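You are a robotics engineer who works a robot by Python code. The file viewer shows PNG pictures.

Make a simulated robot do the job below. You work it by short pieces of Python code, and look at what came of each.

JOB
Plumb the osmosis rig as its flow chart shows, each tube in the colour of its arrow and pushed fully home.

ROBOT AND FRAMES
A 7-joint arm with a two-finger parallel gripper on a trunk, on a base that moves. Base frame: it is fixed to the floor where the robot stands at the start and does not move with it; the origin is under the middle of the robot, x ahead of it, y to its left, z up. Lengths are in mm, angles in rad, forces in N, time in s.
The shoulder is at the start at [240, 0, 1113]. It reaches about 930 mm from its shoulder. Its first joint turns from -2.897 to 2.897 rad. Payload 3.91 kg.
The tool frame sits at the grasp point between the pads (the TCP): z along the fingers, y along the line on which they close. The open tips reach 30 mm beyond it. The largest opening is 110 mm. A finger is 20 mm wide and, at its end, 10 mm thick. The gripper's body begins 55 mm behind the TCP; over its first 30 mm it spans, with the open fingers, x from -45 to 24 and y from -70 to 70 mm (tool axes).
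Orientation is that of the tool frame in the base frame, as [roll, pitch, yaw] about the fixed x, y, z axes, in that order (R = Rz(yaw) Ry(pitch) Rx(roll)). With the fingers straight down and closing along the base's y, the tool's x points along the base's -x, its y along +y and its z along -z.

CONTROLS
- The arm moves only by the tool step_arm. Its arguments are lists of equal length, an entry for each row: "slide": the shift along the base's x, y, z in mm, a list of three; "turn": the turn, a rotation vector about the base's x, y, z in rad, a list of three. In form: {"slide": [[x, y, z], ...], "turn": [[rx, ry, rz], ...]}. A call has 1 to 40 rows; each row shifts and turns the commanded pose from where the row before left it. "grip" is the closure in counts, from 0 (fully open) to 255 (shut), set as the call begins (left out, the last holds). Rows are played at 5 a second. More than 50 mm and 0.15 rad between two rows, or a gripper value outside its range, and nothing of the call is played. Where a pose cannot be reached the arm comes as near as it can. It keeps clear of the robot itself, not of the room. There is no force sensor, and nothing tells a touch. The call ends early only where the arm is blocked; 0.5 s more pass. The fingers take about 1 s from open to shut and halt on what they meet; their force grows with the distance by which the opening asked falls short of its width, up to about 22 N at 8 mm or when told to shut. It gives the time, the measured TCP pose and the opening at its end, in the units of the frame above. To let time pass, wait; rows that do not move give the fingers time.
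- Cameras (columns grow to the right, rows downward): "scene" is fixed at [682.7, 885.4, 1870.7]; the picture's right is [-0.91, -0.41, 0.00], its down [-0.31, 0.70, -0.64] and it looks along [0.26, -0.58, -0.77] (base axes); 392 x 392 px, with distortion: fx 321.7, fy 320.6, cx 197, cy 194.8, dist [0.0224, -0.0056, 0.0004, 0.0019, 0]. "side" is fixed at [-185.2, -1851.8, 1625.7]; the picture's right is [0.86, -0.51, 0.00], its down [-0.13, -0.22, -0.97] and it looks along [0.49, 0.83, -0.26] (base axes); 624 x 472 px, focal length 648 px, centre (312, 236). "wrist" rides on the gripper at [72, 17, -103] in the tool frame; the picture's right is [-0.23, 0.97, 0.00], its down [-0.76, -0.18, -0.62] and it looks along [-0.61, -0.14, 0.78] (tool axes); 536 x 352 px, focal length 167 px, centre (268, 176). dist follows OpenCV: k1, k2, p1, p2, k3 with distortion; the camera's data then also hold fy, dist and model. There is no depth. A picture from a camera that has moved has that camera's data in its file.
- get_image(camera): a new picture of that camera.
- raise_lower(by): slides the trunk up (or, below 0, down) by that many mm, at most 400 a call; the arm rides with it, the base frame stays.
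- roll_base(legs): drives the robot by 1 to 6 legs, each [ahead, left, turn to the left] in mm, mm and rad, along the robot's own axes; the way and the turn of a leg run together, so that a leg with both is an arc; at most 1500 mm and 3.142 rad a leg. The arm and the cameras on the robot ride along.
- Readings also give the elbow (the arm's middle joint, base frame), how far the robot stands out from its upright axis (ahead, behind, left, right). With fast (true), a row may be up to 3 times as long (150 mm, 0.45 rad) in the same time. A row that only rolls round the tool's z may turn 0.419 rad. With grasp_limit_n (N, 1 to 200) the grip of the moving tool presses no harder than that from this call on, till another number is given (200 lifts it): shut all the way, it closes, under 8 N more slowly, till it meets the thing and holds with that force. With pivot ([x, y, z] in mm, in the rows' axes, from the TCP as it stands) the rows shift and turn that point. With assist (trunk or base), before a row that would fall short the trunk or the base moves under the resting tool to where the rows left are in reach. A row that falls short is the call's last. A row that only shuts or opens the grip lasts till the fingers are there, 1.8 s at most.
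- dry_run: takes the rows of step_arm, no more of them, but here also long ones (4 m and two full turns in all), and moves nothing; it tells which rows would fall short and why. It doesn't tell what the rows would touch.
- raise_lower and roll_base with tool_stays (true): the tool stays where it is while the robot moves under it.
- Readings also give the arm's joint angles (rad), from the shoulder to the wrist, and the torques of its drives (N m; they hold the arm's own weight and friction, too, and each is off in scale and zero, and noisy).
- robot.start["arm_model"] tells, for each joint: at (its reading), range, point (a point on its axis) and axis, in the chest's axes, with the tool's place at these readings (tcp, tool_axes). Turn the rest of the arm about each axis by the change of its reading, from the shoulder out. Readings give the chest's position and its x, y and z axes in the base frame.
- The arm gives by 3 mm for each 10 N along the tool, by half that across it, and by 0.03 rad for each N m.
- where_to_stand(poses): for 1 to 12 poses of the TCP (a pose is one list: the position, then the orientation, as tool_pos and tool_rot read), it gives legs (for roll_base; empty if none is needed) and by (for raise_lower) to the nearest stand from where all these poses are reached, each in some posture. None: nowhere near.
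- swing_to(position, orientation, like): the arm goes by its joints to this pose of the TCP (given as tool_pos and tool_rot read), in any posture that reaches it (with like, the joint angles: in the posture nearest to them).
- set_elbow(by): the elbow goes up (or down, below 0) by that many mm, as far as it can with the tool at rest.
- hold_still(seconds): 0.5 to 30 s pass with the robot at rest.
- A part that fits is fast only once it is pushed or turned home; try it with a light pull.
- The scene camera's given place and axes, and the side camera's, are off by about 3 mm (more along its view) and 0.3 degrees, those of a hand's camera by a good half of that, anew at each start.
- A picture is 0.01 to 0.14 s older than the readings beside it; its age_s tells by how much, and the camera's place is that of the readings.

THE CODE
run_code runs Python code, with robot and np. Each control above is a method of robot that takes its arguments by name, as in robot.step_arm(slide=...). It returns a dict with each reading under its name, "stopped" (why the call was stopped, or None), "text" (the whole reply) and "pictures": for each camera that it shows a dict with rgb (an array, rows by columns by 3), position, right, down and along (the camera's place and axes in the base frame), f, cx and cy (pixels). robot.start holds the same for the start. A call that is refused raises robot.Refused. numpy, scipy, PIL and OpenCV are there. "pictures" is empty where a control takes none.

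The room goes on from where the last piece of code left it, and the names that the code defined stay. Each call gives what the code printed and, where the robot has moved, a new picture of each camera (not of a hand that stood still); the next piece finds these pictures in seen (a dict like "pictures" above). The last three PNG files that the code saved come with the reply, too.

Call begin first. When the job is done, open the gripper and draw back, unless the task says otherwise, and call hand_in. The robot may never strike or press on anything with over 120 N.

Request:
begin()

```text
The code runs in /workdir/runs/start0.
time: 0.0
tool_pos: [591.1, -226.2, 1073.7]
tool_rot: [3.141, 0.0, -3.141]
gripper_width: 109.9
joint angles: [-0.475, 1.81, 1.272, 2.0, 1.225, 1.733, 1.552]
joint torques: [2.2, 13.44, -5.32, -1.96, -0.01, 0.3, 0.18]
elbow: [564.9, 131.3, 1205.9]
trunk travel left (down, up): [-628.0, 55.0]
robot x, y, heading: [-0.6, 1.1, -0.005]
stands out: [654.0, 340.0, 340.0, 340.0]
chest position: [139.5, 0.3, 1113.0]
chest axes: [[1.0, 0.0, 0.0], [0.0, 1.0, 0.0], [0.0, 0.0, 1.0]]
at 0 s; pictures: scene, wrist, side
```

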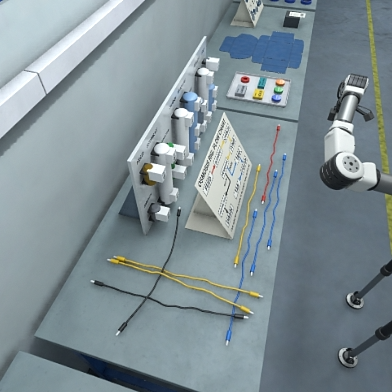

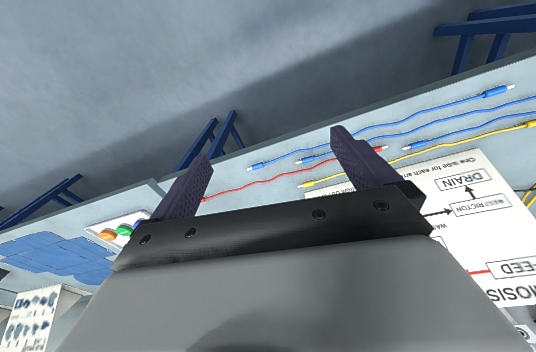

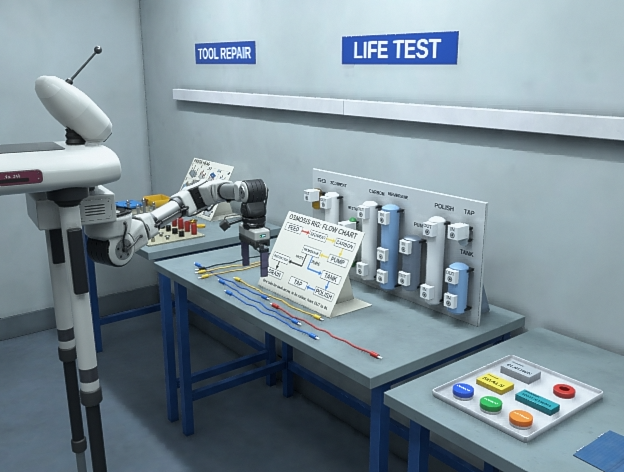

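```python
from PIL import Image
import cv2, json
s=robot.start
print(s.keys())
print(s['arm_model'])
for k,p in s['pictures'].items():
    print(k,{a:b for a,b in p.items() if a!='rgb'}, p['rgb'].shape)
def save(img,name,crop=None,sc=1):
    if isinstance(img,dict): img=img['rgb']
    if crop is not None:
        x0,y0,x1,y1=crop; img=img[y0:y1,x0:x1]
    im=cv2.resize(np.ascontiguousarray(img),None,fx=sc,fy=sc,interpolation=cv2.INTER_CUBIC)
    Image.fromarray(im).save(name)
save(s['pictures']['side'],'a.png',(180,150,520,380),4)
save(s['pictures']['scene'],'b.png',(60,30,330,370),4)
```

```text
dict_keys(['stopped', 'text', 'time', 'tool_pos', 'tool_rot', 'gripper_width', 'joint angles', 'joint torques', 'elbow', 'trunk travel left (down, up)', 'robot x, y, heading', 'stands out', 'chest position', 'chest axes', 'pictures', 'arm_model'])
{'at': [-0.47525, 1.80956, 1.27165, 2.00067, 1.22522, 1.73311, 1.55142], 'range': [[-2.86234, 2.86234], [-1.15192, 2.16421], [-2.56563, 2.56563], [0.03491, 2.56563], [-2.86234, 2.86234], [-2.00713, 2.00713], [-3.00197, 3.00197]], 'point': [[100.0, 0.0, 100.0], [100.0, 0.0, 0.0], [193.3, 48.0, 25.5], [424.3, 128.9, 95.3], [455.3, 16.6, 125.7], [450.7, -225.0, 165.2], [450.7, -225.0, 95.2]], 'axis': [[0.0, 0.0, -1.0], [0.4576, -0.8892, 0.0], [0.8639, 0.4446, 0.2365], [0.3358, -0.1586, -0.9285], [-0.019, -0.9867, 0.1617], [0.9998, -0.0192, 0.0001], [0.0001, -0.0001, -1.0]], 'slides': [False, False, False, False, False, False, False], 'tcp': [450.7, -225.0, -39.8], 'tool_axes': [[-1.0, -0.0001, -0.0001], [-0.0001, 1.0, -0.0001], [0.0001, -0.0001, -1.0]]}
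scene {'position': array([ 682.7,  885.4, 1870.7]), 'right': array([-0.9135, -0.4068,  0.    ]), 'down': array([-0.3125,  0.7018, -0.6401]), 'along': array([ 0.2604, -0.5848, -0.7683]), 'f': 321.7, 'cx': 197.0, 'cy': 194.8, 'fy': 320.6, 'dist': array([ 0.0224, -0.0056,  0.0004,  0.0019,  0.    ]), 'model': 'radial', 'age_s': 0.093} (392, 392, 3)
wrist {'position': array([ 517.5, -208.5, 1176. ]), 'right': array([ 2.271e-01,  9.739e-01, -9.000e-04]), 'down': array([ 0.7621, -0.1771,  0.6228]), 'along': array([ 0.6063, -0.1421, -0.7824]), 'f': 166.9, 'cx': 268.0, 'cy': 176.0, 'age_s': 0.016} (352, 536, 3)
side {'position': array([ -185.2, -1851.8,  1625.7]), 'right': array([ 0.8599, -0.5104,  0.    ]), 'down': array([-0.1303, -0.2195, -0.9669]), 'along': array([ 0.4935,  0.8314, -0.2553]), 'f': 648.4, 'cx': 312.0, 'cy': 236.0, 'age_s': 0.091} (472, 624, 3)
at 0 s; pictures: a.png, b.png
```

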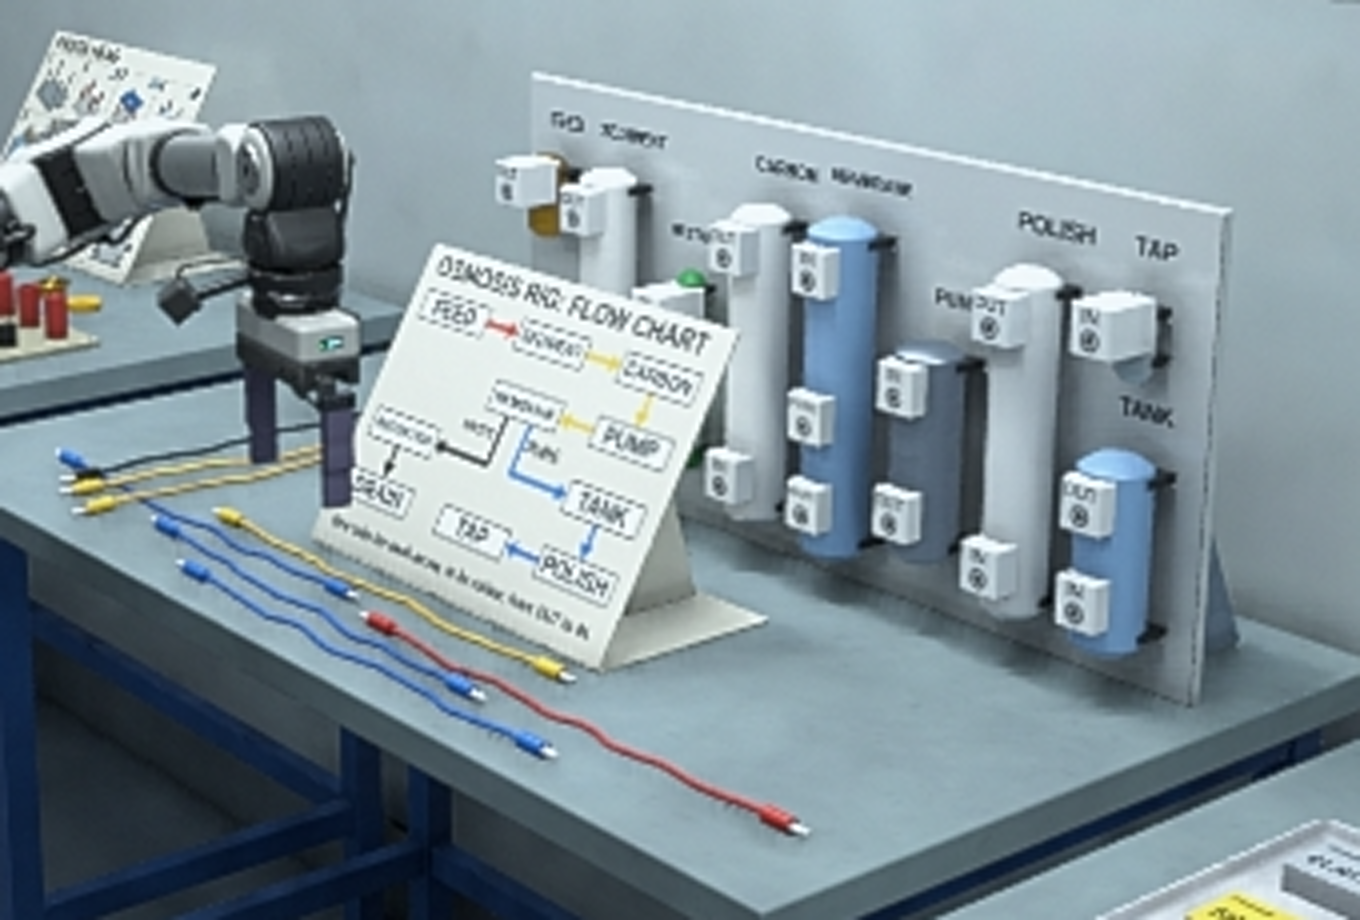

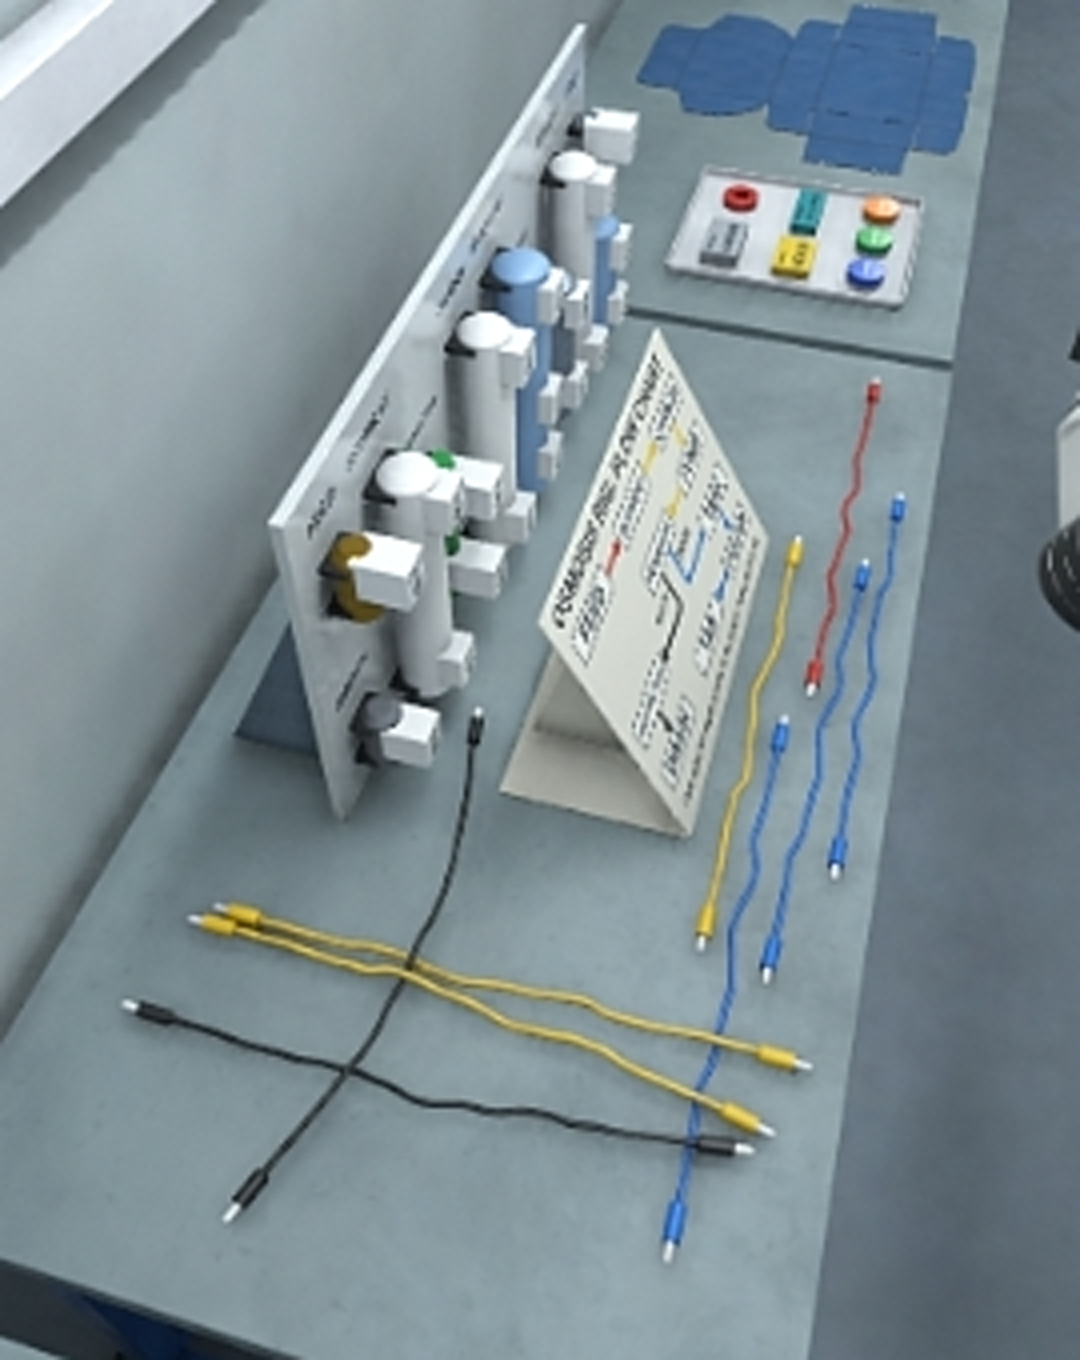

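```python
from scipy.spatial.transform import Rotation as Rot
np.set_printoptions(precision=1,suppress=True,linewidth=160)
def ray(p,u,v):
    if 'dist' in p:
        K=np.array([[p['f'],0,p['cx']],[0,p['fy'],p['cy']],[0,0,1]])
        x,y=cv2.undistortPoints(np.array([[[u,v]]],float),K,np.array(p['dist']))[0,0]
    else:
        x=(u-p['cx'])/p['f'];y=(v-p['cy'])/p['f']
    d=np.array(p['along'])+x*np.array(p['right'])+y*np.array(p['down'])
    return np.array(p['position'],float),d/np.linalg.norm(d)
def proj(p,X):
    d=np.array(X,float)-p['position']
    c=np.array([d@p['right'],d@p['down'],d@p['along']])
    if 'dist' in p:
        K=np.array([[p['f'],0,p['cx']],[0,p['fy'],p['cy']],[0,0,1]])
        return cv2.projectPoints(c.reshape(1,1,3),np.zeros(3),np.zeros(3),K,np.array(p['dist']))[0][0,0]
    return np.array([p['cx']+p['f']*c[0]/c[2],p['cy']+p['f']*c[1]/c[2]])
def tri(obs):
    A=np.zeros((3,3));b=np.zeros(3);rs=[]
    for p,u,v in obs:
        o,d=ray(p,u,v);M=np.eye(3)-np.outer(d,d);A+=M;b+=M@o;rs.append((o,M))
    X=np.linalg.solve(A,b)
    return X,[round(float(np.linalg.norm(M@(X-o))),1) for o,M in rs]
def onplane(p,u,v,val,ax=2):
    o,d=ray(p,u,v);return o+d*(val-o[ax])/d[ax]
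P0=s['pictures']
def SI(x,y): return (P0['side'],180+x/4-0.375,150+y/4-0.375)
def SC(x,y): return (P0['scene'],60+x/4-0.375,30+y/4-0.375)
for n,a,b in [('red far',(800,829),(875,380)),('red near',(364,616),(811,692)),('blue',(551,752),(899,496)),('blue n',(181,564),(835,876)),('yel',(572,677),(797,540)),('yeln',(215,512),(701,946)),
 ('chart top l',(437,243),(540,625)),('chart top r',(740,330),(657,329)),('chart bot r',(602,668),(769,541)),('chart bot l',(312,542),(690,836)),
 ('panel top l',(533,73),(272,522)),('panel top r',(1230,210),(583,25)),('feed',(508,189),(415,575)),('tap',(1087,338),(636,135))]:
    print(n,tri([SI(*a),SC(*b)]))
```

```text
red far (array([ 842.1, -502.2,  829.8]), [4.1, 4.1])
red near (array([768.3,  25.9, 831.5]), [4.3, 4.3])
blue (array([ 759.3, -300.3,  830.7]), [4.5, 4.5])
blue n (array([685.3, 226.5, 832.1]), [5.0, 5.0])
yel (array([ 848.3, -182.6,  831. ]), [2.7, 2.7])
yeln (array([772.6, 344.9, 833.5]), [5.9, 5.9])
chart top l (array([ 968.1,  261.8, 1091.5]), [1.0, 1.0])
chart top r (array([1026.5, -151.5, 1089.3]), [0.4, 0.4])
chart bot r (array([ 880. , -173.6,  827.8]), [0.1, 0.1])
chart bot l (array([822.3, 237. , 826.4]), [4.9, 4.9])
panel top l (array([1132.7,  359.9, 1228.3]), [1.2, 1.2])
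panel top r (array([1247.6, -470.8, 1222. ]), [3.2, 3.2])
feed (array([1063.3,  287.4, 1131.2]), [3.3, 3.3])
tap (array([1158.2, -424.6, 1129. ]), [3.1, 3.1])
at 0 s; pictures: none, as the robot has not moved
```

```python
TH=0.137
def setTH(t):
    global TH,B
    TH=t;B=Rot.from_euler('z',t).as_matrix()
setTH(TH)
def W(p): return B@np.array(p,float)      # bench->world
def Bn(p): return B.T@np.array(p,float)
st={'last':s}
def upd(r):
    st['last']=r
    if r.get('stopped'): print('STOPPED',r['stopped'])
    return r
def pos(): return np.array(st['last']['tool_pos'],float)
def rot(): return Rot.from_euler('xyz',st['last']['tool_rot']).as_matrix()
cmd={'p':pos(),'R':rot()}
def sync(): cmd['p']=pos();cmd['R']=rot()
def mkrows(p0,R0,p1,R1,step=40,astep=0.12):
    d=np.array(p1)-p0; rv=Rot.from_matrix(R1@R0.T).as_rotvec()
    n=int(max(1,np.ceil(np.linalg.norm(d)/step),np.ceil(np.linalg.norm(rv)/astep)))
    return [list(d/n)]*n,[list(rv/n)]*n
def Rtool(pitch,yaw=0,cam='top',roll=0):
    # pitch: deg below horizontal, heading yaw deg in bench frame
    a=np.radians(pitch)
    z=np.array([np.cos(a),0,-np.sin(a)]);x=np.array([np.sin(a),0,np.cos(a)])
    if cam!='top': x=-x
    R=np.stack([x,np.cross(z,x),z],1)
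    return B@Rot.from_euler('z',yaw,degrees=True).as_matrix()@Rot.from_euler('x',roll,degrees=True).as_matrix()@R
def dry(p,R):
    sl,tu=mkrows(pos(),rot(),p,R,100,0.3)
    return robot.dry_run(slide=sl,turn=tu)['text']
print(robot.dry_run(slide=[[0,0,150]],turn=[[0,0,0]]))
for p,R in [(W([800,-200,1250]),Rtool(50,0,'bot')),(W([800,-200,1250]),Rtool(0,0,'top'))]:
    print(dry(p,R))
```

```text
{'stopped': None, 'text': 'every row is in reach', 'every row is in reach': '', 'pictures': {}}
every row is in reach
would fall short: row 4, 5, 6, 7, 8, 9, 10, 11 (row 4: joint 2, 6 at its end (1 is at the shoulder); short by 24.0 mm and 0.227 rad; another posture of the arm reaches the last pose; with assist the robot looks for a place from which the rows are in reach)
at 0 s; pictures: scene, wrist, side
```

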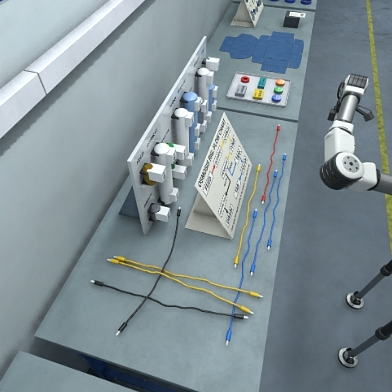

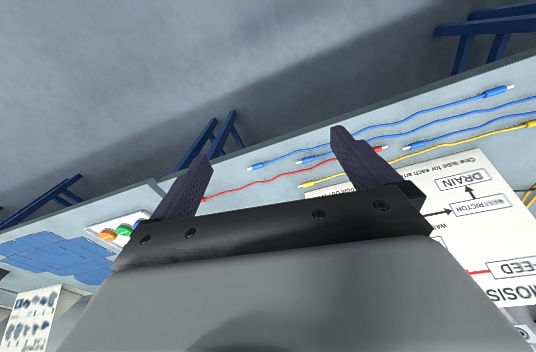

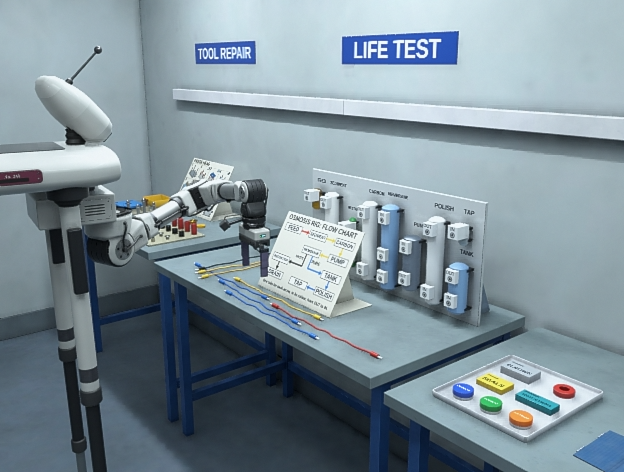

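```python
def move(p,R=None,step=40,astep=0.12,grip=None,check=True,**kw):
    if R is None: R=cmd['R']
    p=np.array(p,float)
    sl,tu=mkrows(cmd['p'],cmd['R'],p,R,step,astep)
    if check and len(sl)<=40:
        t=robot.dry_run(slide=sl,turn=tu)['text']
        if not t.startswith('every row'):
            raise Exception('dry: '+t)
    for i in range(0,len(sl),40):
        a=dict(slide=sl[i:i+40],turn=tu[i:i+40],**kw)
        if grip is not None: a['grip']=grip
        r=upd(robot.step_arm(**a))
        if r['stopped']: sync(); return r
    cmd['p']=p;cmd['R']=R
    return r
def err():
    return Bn(pos()-cmd['p']), np.degrees(Bn(Rot.from_matrix(rot()@cmd['R'].T).as_rotvec()))
r=move(W([700,-80,1150]),Rtool(80,0,'bot'))
print(r['text']);print(err())
save(r['pictures']['wrist'],'a.png',None,2.5)
```

```text
time: 1.9
tool_pos: [701.8, 17.3, 1148.6]
tool_rot: [-3.139, 0.173, -3.011]
gripper_width: 109.9
joint angles: [-1.028, 1.878, 1.162, 1.854, 1.3, 1.768, 2.094]
joint torques: [1.79, 14.26, -4.8, -2.1, 0.15, 0.25, 0.18]
elbow: [442.3, 274.2, 1238.3]
joints allow a turn about the tool's z of: [0.873, -5.061]
trunk travel left (down, up): [-628.0, 55.0]
robot x, y, heading: [-0.6, 1.1, -0.005]
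stands out: [739.0, 340.0, 341.0, 340.0]
chest position: [139.8, 0.2, 1112.9]
chest axes: [[1.0, -0.0001, -0.0003], [0.0001, 1.0, 0.0001], [0.0003, -0.0001, 1.0]]
(array([-2.4,  1.3, -1.4]), array([-0.1,  0.1, -0.4]))
Traceback (most recent call last):
  File "code4", line 21, in <module>
    save(r['pictures']['wrist'],'a.png',None,2.5)
         ~~~~~~~~~~~~~^^^^^^^^^
KeyError: 'wrist'
at 2 s; pictures: scene, wrist, side
```

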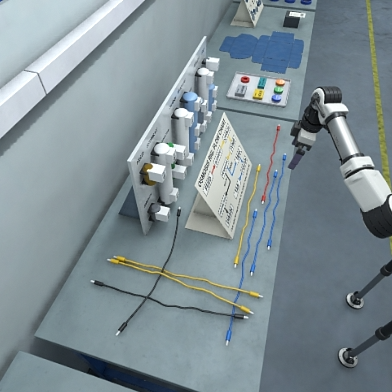

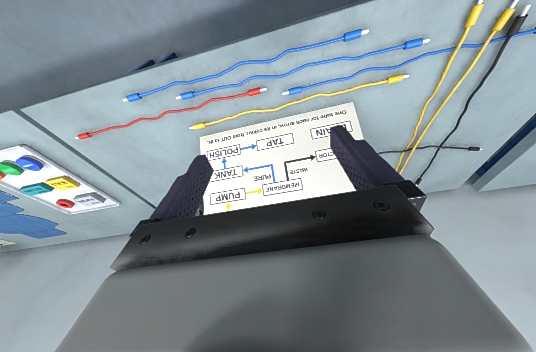

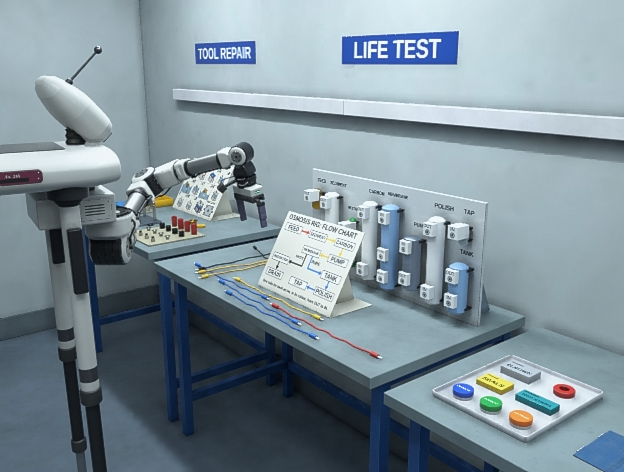

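```python
def snap(c='wrist'):
    r=robot.get_image(camera=c)
    if 'tool_pos' in r: upd(r)
    p=r['pictures'][c]; p['tp']=pos();p['tR']=rot()
    return p
r=robot.get_image(camera='wrist');print(r.keys(),r['text'])
def projN(p,X):
    d=X-p['position']
    c=np.stack([d@p['right'],d@p['down'],d@p['along']],-1)
    x=c[...,0]/c[...,2];y=c[...,1]/c[...,2]
    if 'dist' in p:
        k1,k2,p1,p2,k3=p['dist'];r2=x*x+y*y;f=1+k1*r2+k2*r2*r2
        x,y=x*f+2*p1*x*y+p2*(r2+2*x*x),y*f+p1*(r2+2*y*y)+2*p2*x*y
    u=p['cx']+p['f']*x;v=p['cy']+p.get('fy',p['f'])*y
    u[c[...,2]<=0]=-1e4
    return u,v
def rect(p,O,ex,ey,xr,yr,sc,grid=None,lab=(lambda a:a,lambda a:a)):
    # plane O + a*ex + b*ey (world); image cols a, rows b
    a=np.arange(xr[0],xr[1],1/sc);b=np.arange(yr[0],yr[1],1/sc)
    X=O+a[None,:,None]*ex+b[:,None,None]*ey
    u,v=projN(p,X)
    im=cv2.remap(np.ascontiguousarray(p['rgb']),u.astype('f4'),v.astype('f4'),cv2.INTER_CUBIC)
    if grid:
        for g in np.arange(np.ceil(xr[0]/grid)*grid,xr[1],grid):
            c=int(round((g-xr[0])*sc));cv2.line(im,(c,0),(c,8),(255,0,255),1);cv2.putText(im,str(int(lab[0](g))),(c+2,20),0,0.42,(255,0,255),1)
            for h in np.arange(np.ceil(yr[0]/grid)*grid,yr[1],grid):
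                cv2.drawMarker(im,(c,int(round((h-yr[0])*sc))),(255,0,255),cv2.MARKER_CROSS,5,1)
        for g in np.arange(np.ceil(yr[0]/grid)*grid,yr[1],grid):
            c=int(round((g-yr[0])*sc));cv2.line(im,(0,c),(8,c),(255,0,255),1);cv2.putText(im,str(int(lab[1](g))),(10,c+4),0,0.42,(255,0,255),1)
    return im
neg=(lambda a:-a,lambda a:-a)
def top(p,ur,vr,z=832,sc=1,grid=50):
    return rect(p,np.array([0,0,z]),W([0,-1,0]),W([-1,0,0]),(-vr[1],-vr[0]),(-ur[1],-ur[0]),sc,grid,neg)
def front(p,vr,zr,u=1090,sc=1,grid=50):
    return rect(p,W([u,0,0]),W([0,-1,0]),np.array([0,0,-1.]),(-vr[1],-vr[0]),(-zr[1],-zr[0]),sc,grid,neg)
def sv(im,n): Image.fromarray(im).save(n)
p=snap()
sv(top(P0['scene'],(620,1350),(-800,700),sc=1),'a.png')
sv(front(P0['side'],(-680,220),(820,1250),sc=1.6),'b.png')
sv(top(p,(620,1350),(-800,700),sc=1),'c.png')
print(err())
```

```text
dict_keys(['stopped', 'text', 'taken', 'pictures']) taken
(array([-2.4,  1.3, -1.4]), array([-0.1,  0.1, -0.4]))
at 2 s; pictures: a.png, b.png, c.png
```

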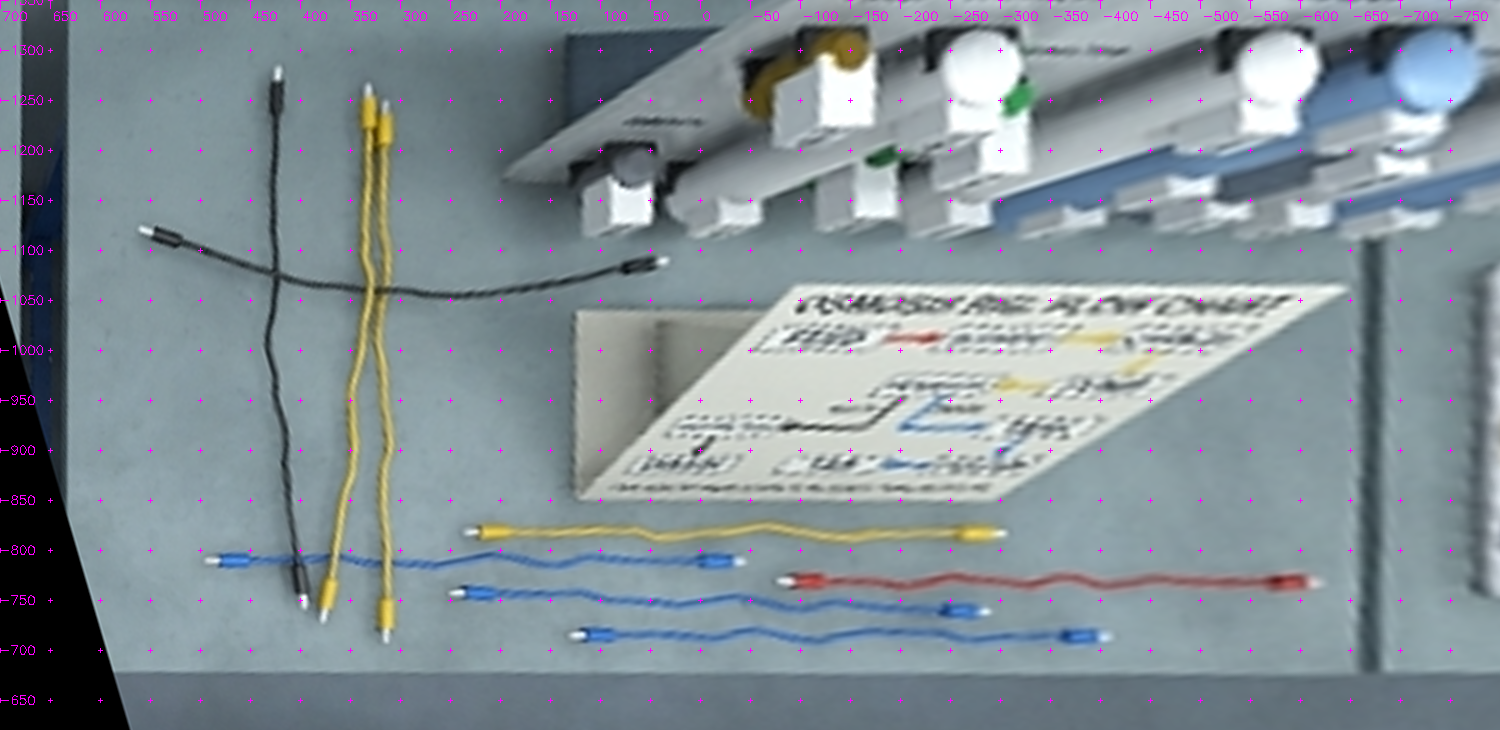

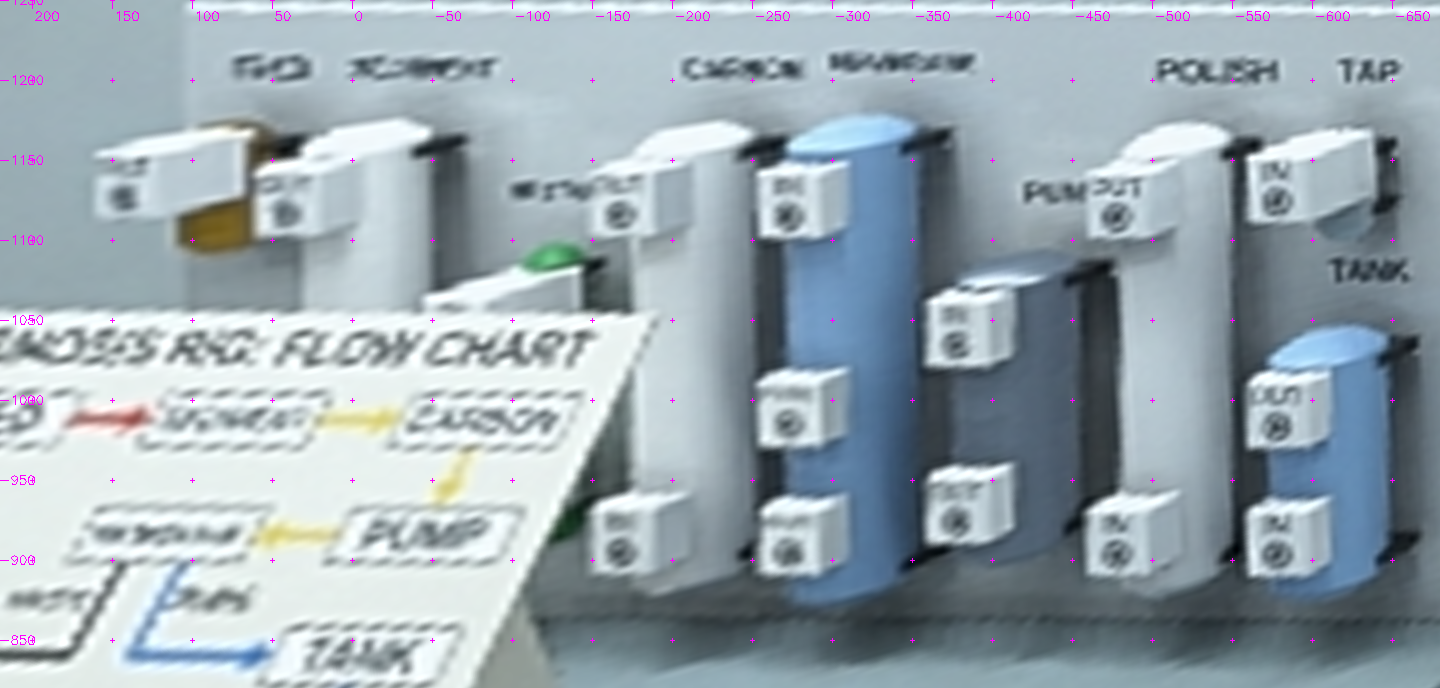

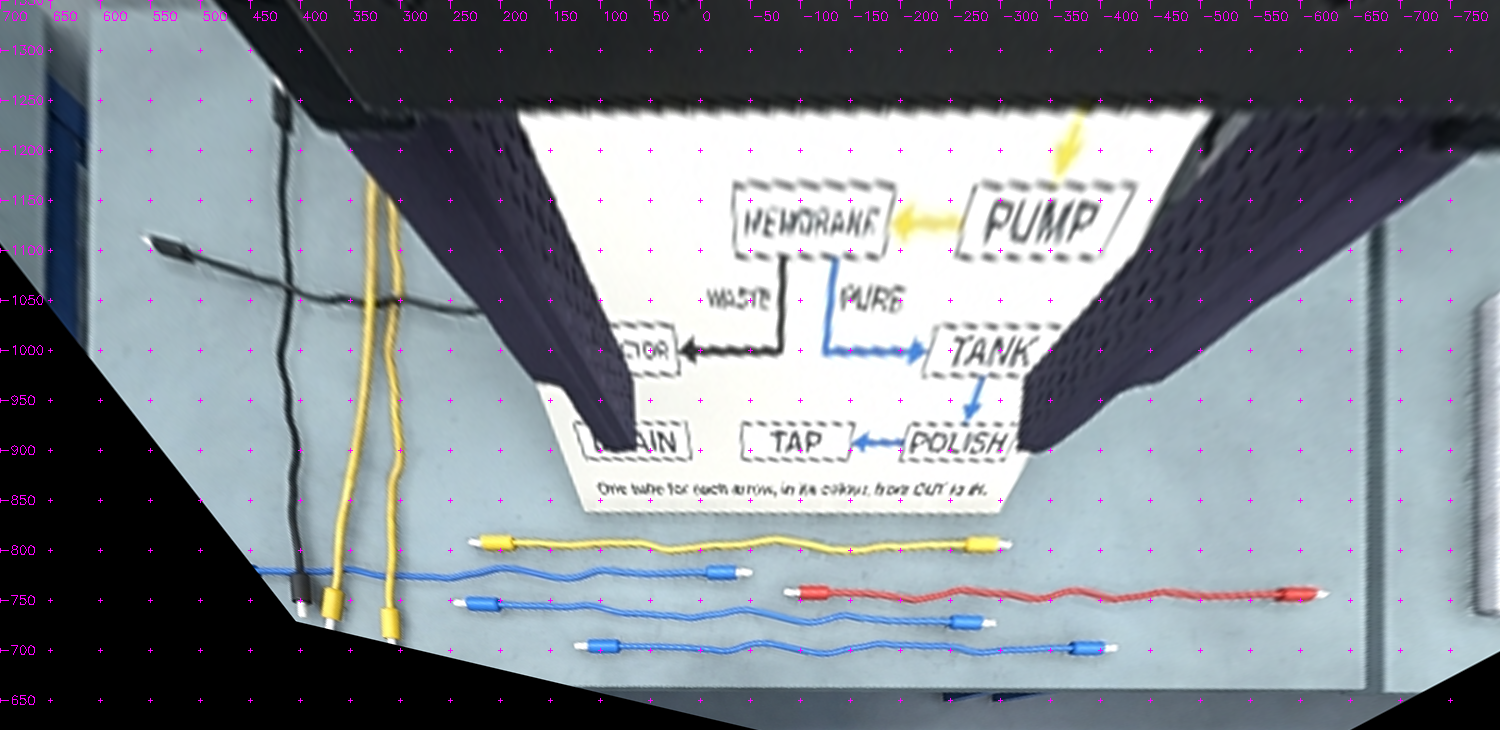

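```python
sv(top(P0['scene'],(600,1500),(-1500,900),z=826,sc=0.65,grid=100),'a.png')
sv(top(P0['side'],(600,1500),(-1500,900),z=826,sc=0.65,grid=100),'b.png')
save(seen['side'],'c.png',(100,130,400,340),4)
```

```text
at 2 s; pictures: a.png, b.png, c.png
```

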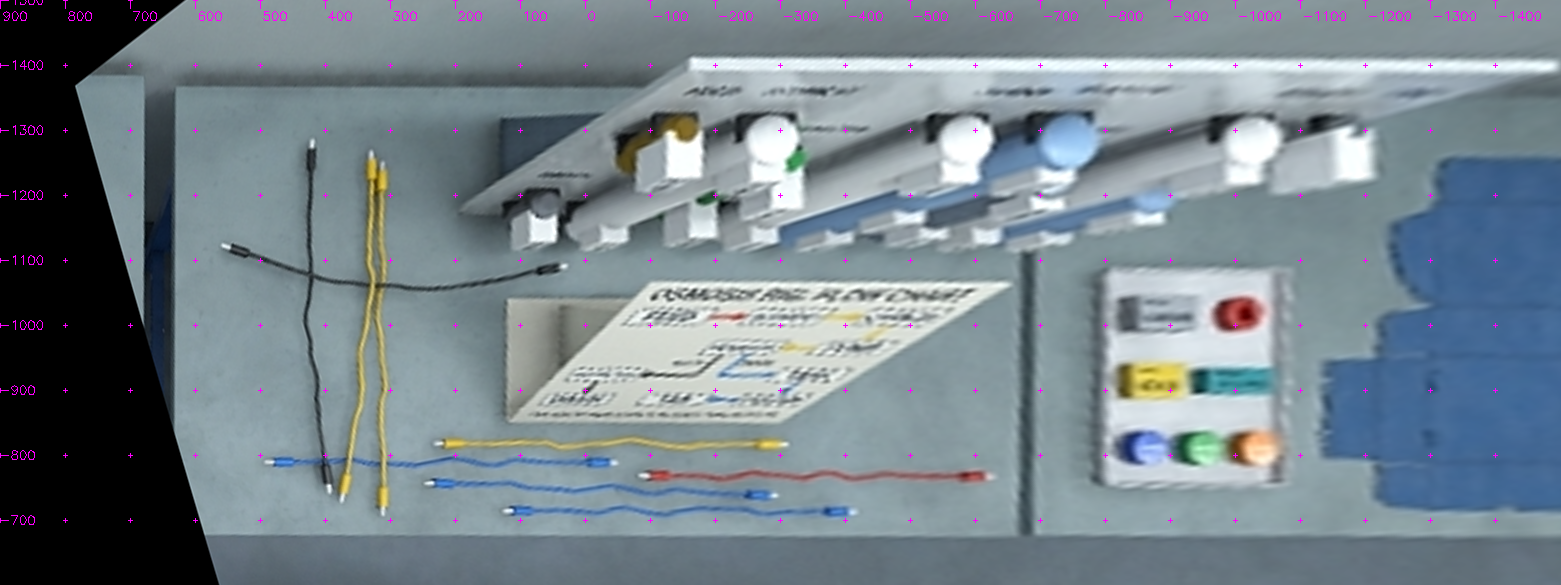

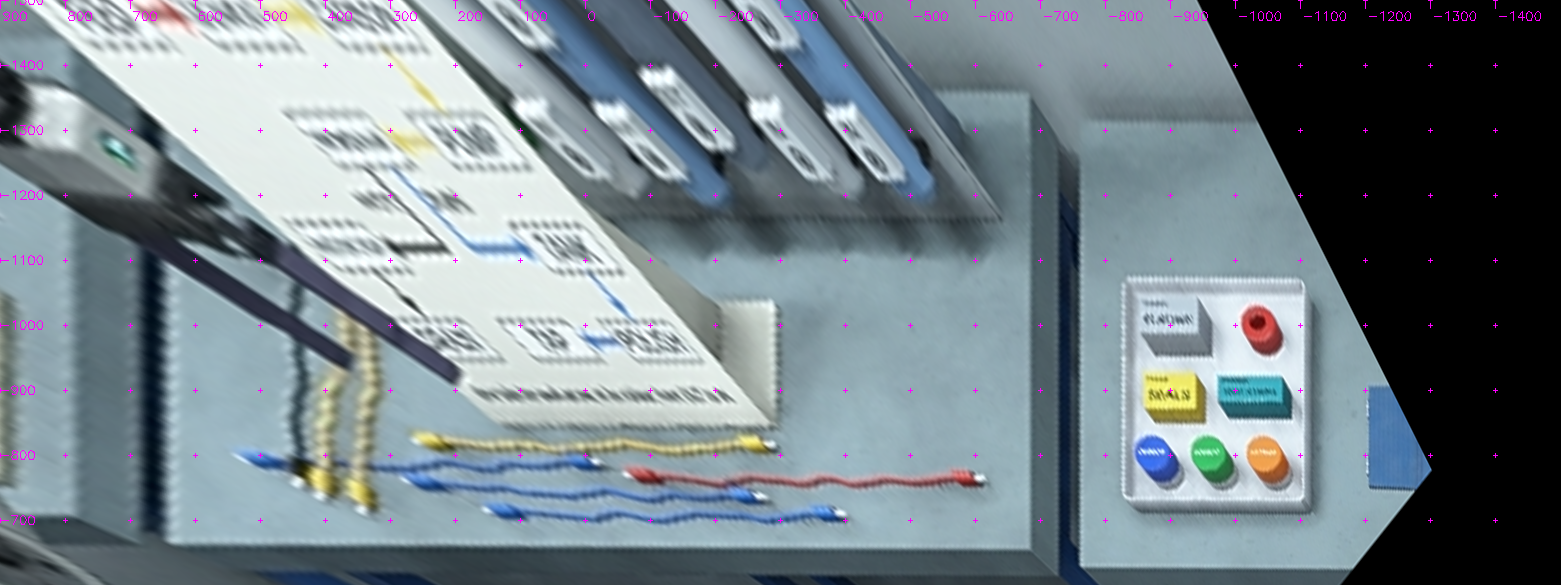

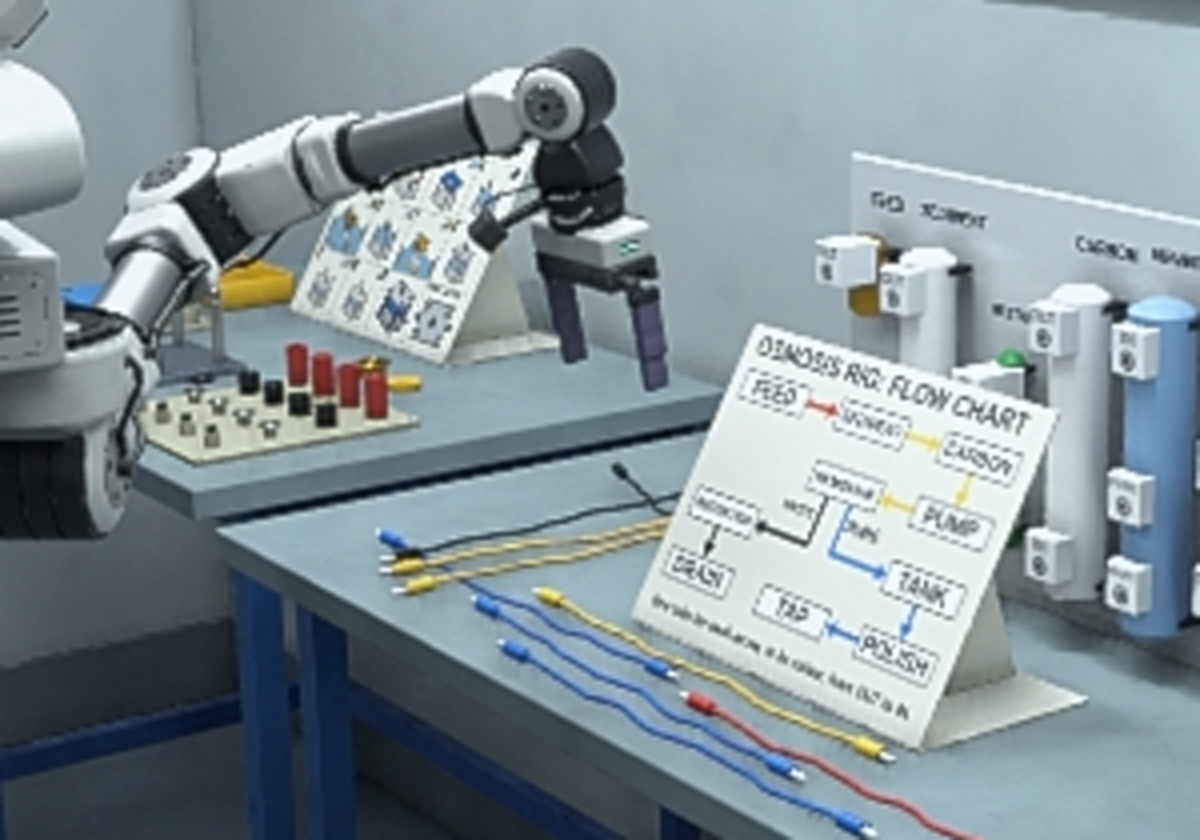

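```python
from scipy.optimize import least_squares
AM=s['arm_model'];Q0=np.array(AM['at']);PT=np.array(AM['point']);AX=np.array(AM['axis']);AX/=np.linalg.norm(AX,axis=1)[:,None];RG=np.array(AM['range'])
def fk(q,cp=None,cR=None):
    if cp is None: cp=np.array(st['last']['chest position']);cR=np.array(st['last']['chest axes']).T
    R=cR.copy();t=np.array(cp,float);pts=[]
    for i in range(7):
        pts.append(R@PT[i]+t)
        Ri=Rot.from_rotvec(AX[i]*(q[i]-Q0[i])).as_matrix()
        t=t+R@(PT[i]-Ri@PT[i]);R=R@Ri
    return R@np.array(AM['tcp'])+t,R@np.array(AM['tool_axes']).T,np.array(pts)
def ik(p,R,q0,cp=None,cR=None,w=0.5):
    def f(q):
        a,b,_=fk(q,cp,cR)
        return np.r_[a-p,300*Rot.from_matrix(b@R.T).as_rotvec(),w*(q-q0)]
    o=least_squares(f,np.clip(q0,RG[:,0]+.06,RG[:,1]-.06),bounds=(RG[:,0]+.05,RG[:,1]-.05))
    return o.x,np.linalg.norm(o.fun[:6])
def q(): return np.array(st['last']['joint angles'])
r=upd(robot.hold_still(seconds=0.5));print(r['text']);print(err())
a,b,pts=fk(q());print(a,pts)
print(seen['wrist']['position'], pos()+rot()@np.array([72,17,-103]))
move(W([640,-80,1250]))
r=upd(robot.roll_base(legs=[[100,-120,0],[0,0,TH]]));sync()
print(r['text']);print(Bn(pos()))
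```

```text
time: 2.4
tool_pos: [701.6, 17.1, 1148.9]
tool_rot: [-3.141, 0.174, -3.011]
gripper_width: 109.9
joint angles: [-1.026, 1.88, 1.162, 1.854, 1.302, 1.768, 2.093]
joint torques: [1.81, 13.6, -4.94, -2.21, 0.13, 0.24, 0.11]
elbow: [442.6, 273.7, 1234.2]
trunk travel left (down, up): [-628.0, 55.0]
robot x, y, heading: [-0.6, 1.1, -0.005]
stands out: [738.0, 340.0, 340.0, 340.0]
chest position: [139.5, 0.3, 1112.9]
chest axes: [[1.0, 0.0, 0.0], [0.0, 1.0, 0.0], [0.0, 0.0, 1.0]]
(array([-2.6,  1.1, -1.1]), array([-0. ,  0. , -0.4]))
[ 702.1   17.7 1148.2] [[ 239.5    0.3 1212.9]
 [ 239.5    0.3 1112.9]
 [ 292.8   88.3 1145.7]
 [ 442.7  273.1 1235.9]
 [ 530.5  204.8 1282. ]
 [ 666.5   12.9 1350.1]
 [ 678.7   14.5 1281.2]]
[ 610.8   23.5 1236.4] [ 611.4   22.5 1237.9]
time: 6.0
tool_pos: [733.3, -18.3, 1248.8]
tool_rot: [-3.14, 0.174, -2.869]
gripper_width: 109.9
joint angles: [-1.082, 2.018, 0.956, 1.815, 1.101, 1.904, 2.054]
joint torques: [1.68, 11.55, -3.73, -3.08, 0.15, 0.23, 0.25]
elbow: [470.1, 204.5, 1287.9]
trunk travel left (down, up): [-629.0, 54.0]
robot x, y, heading: [93.0, -114.2, 0.135]
stands out: [679.0, 340.0, 340.0, 340.0]
chest position: [235.6, -97.9, 1113.3]
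chest axes: [[0.9905, 0.1376, 0.0001], [-0.1376, 0.9905, -0.0002], [-0.0001, 0.0002, 1.0]]
[ 723.9 -118.3 1248.8]
at 6 s; pictures: scene, wrist, side
```

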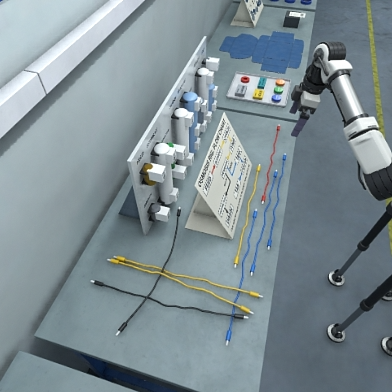

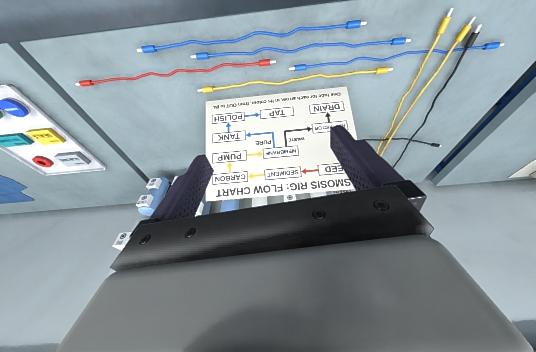

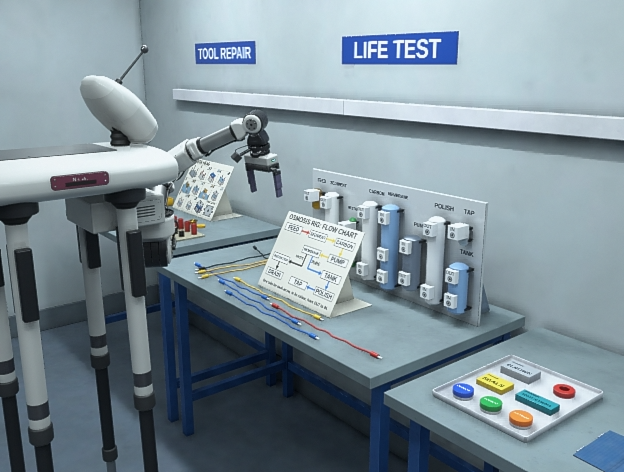

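```python
def rollz(a):
    n=int(np.ceil(abs(a)/0.3));z=cmd['R'][:,2]
    r=upd(robot.step_arm(slide=[[0,0,0]]*n,turn=[list(z*a/n)]*n))
    cmd['R']=Rot.from_rotvec(z*a).as_matrix()@cmd['R'];return r
rollz(-np.pi)
r=move(W([800,-150,1220]),Rtool(15,0,'top'))
print(r['text'],err())
p=snap();V=[p]
save(p,'a.png',None,2.5)
```

```text
time: 11.0
tool_pos: [811.5, -38.4, 1219.3]
tool_rot: [3.139, -1.312, 0.142]
gripper_width: 109.9
joint angles: [-1.21, 1.813, 1.101, 2.409, 2.33, 1.33, -1.382]
joint torques: [1.78, 10.11, -4.61, -2.97, 0.78, 0.04, 0.23]
elbow: [443.7, 247.8, 1212.0]
joints allow a turn about the tool's z of: [0.698, -2.443]
trunk travel left (down, up): [-629.0, 54.0]
robot x, y, heading: [93.1, -114.3, 0.135]
stands out: [750.0, 340.0, 375.0, 340.0]
chest position: [237.0, -98.0, 1110.9]
chest axes: [[0.9905, 0.1378, 0.0], [-0.1378, 0.9905, 0.0], [0.0, 0.0, 1.0]] (array([-1.3,  1.1, -0.7]), array([-0. , -0.2,  0.1]))
at 11 s; pictures: scene, wrist, side, a.png
```

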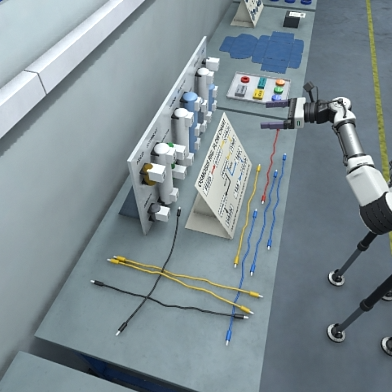

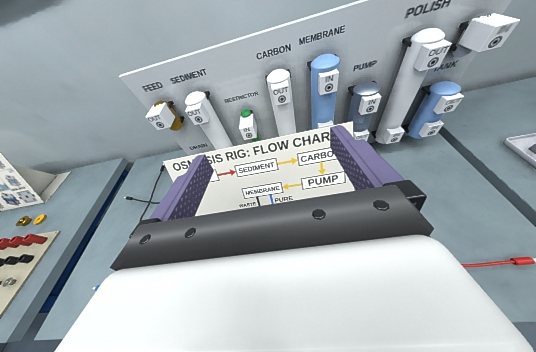

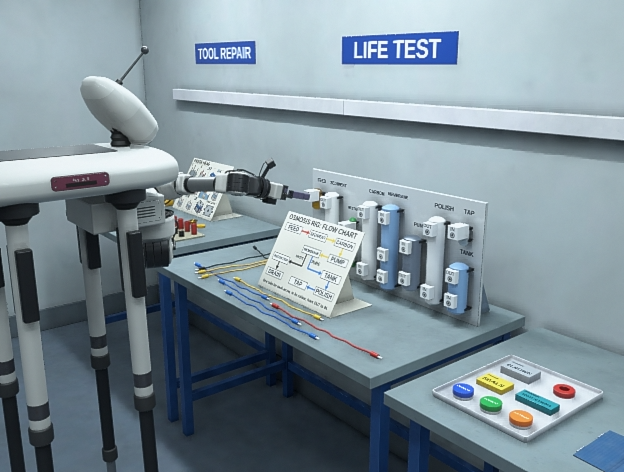

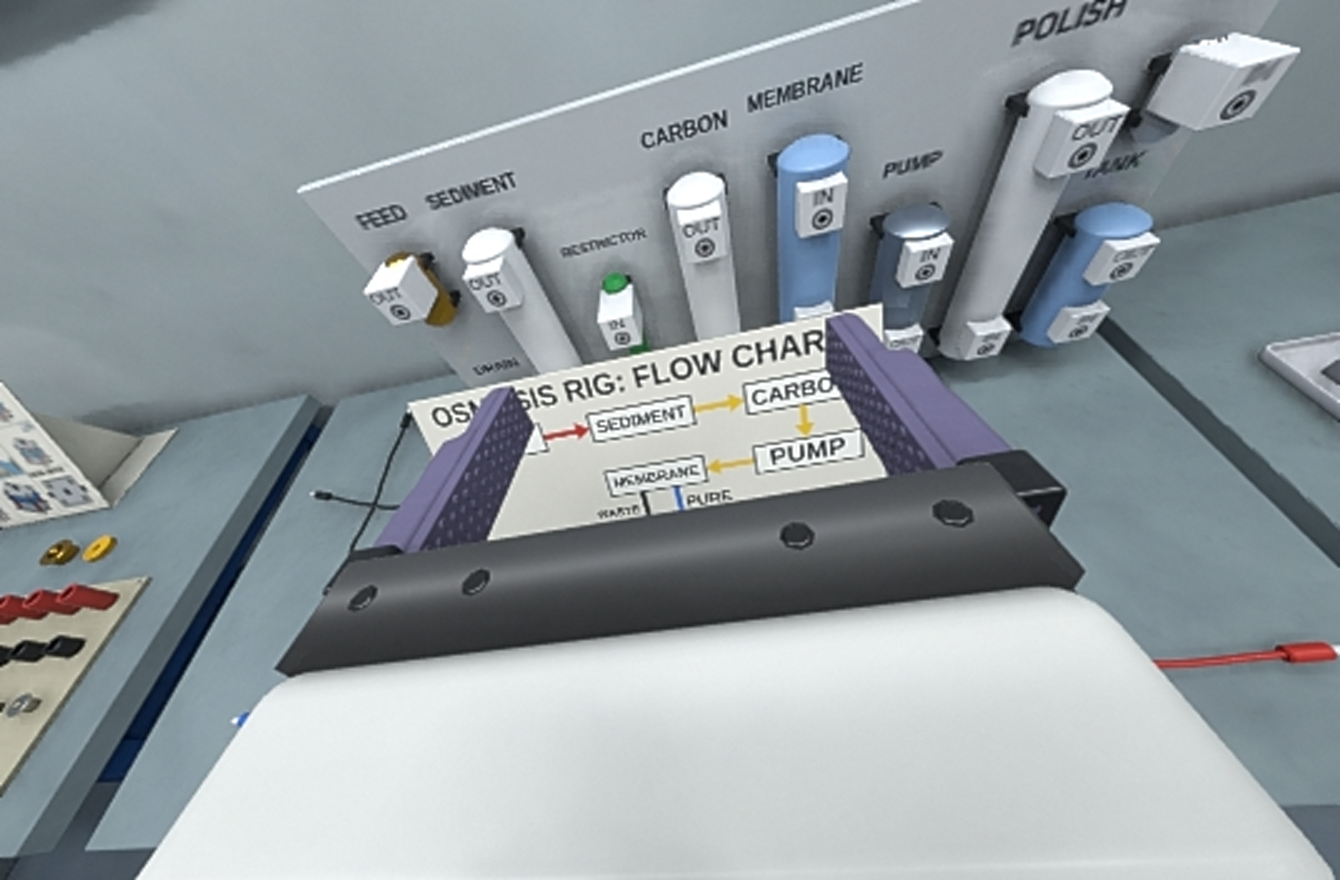

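```python
for P,R in [([980,-220,1165],Rtool(15)),([1000,-500,1120],Rtool(10)),([1000,-520,1000],Rtool(15))]:
    move(W(P),R);upd(robot.hold_still(seconds=0.5));print(err(),q(),st['last']['elbow']);V.append(snap())
sv(front(V[1],(-420,-40),(960,1200),sc=3.5),'a.png')
sv(front(V[2],(-640,-340),(960,1200),sc=3.5),'b.png')
sv(front(V[3],(-640,-340),(840,1080),sc=3.5),'c.png')
```

```text
(array([ 1.4, -0.7, -2.6]), array([-0. ,  0.1,  0.4])) [-0.8  1.8  1.4  1.9  2.6  1.2 -1.4] [585.0, 170.5, 1184.6]
(array([-0.3,  0.3,  0.3]), array([ 0.3,  0.1, -0.1])) [ 0.   1.8  1.8  1.4  2.7  1.3 -1.7] [687.2, -70.7, 1195.3]
(array([ 0.3,  0.1, -0.5]), array([-0.2,  0.1, -0.1])) [ 0.1  1.7  2.   1.3  2.7  1.2 -1.8] [693.8, -101.8, 1161.0]
at 17 s; pictures: scene, wrist, side, a.png, b.png, c.png
```

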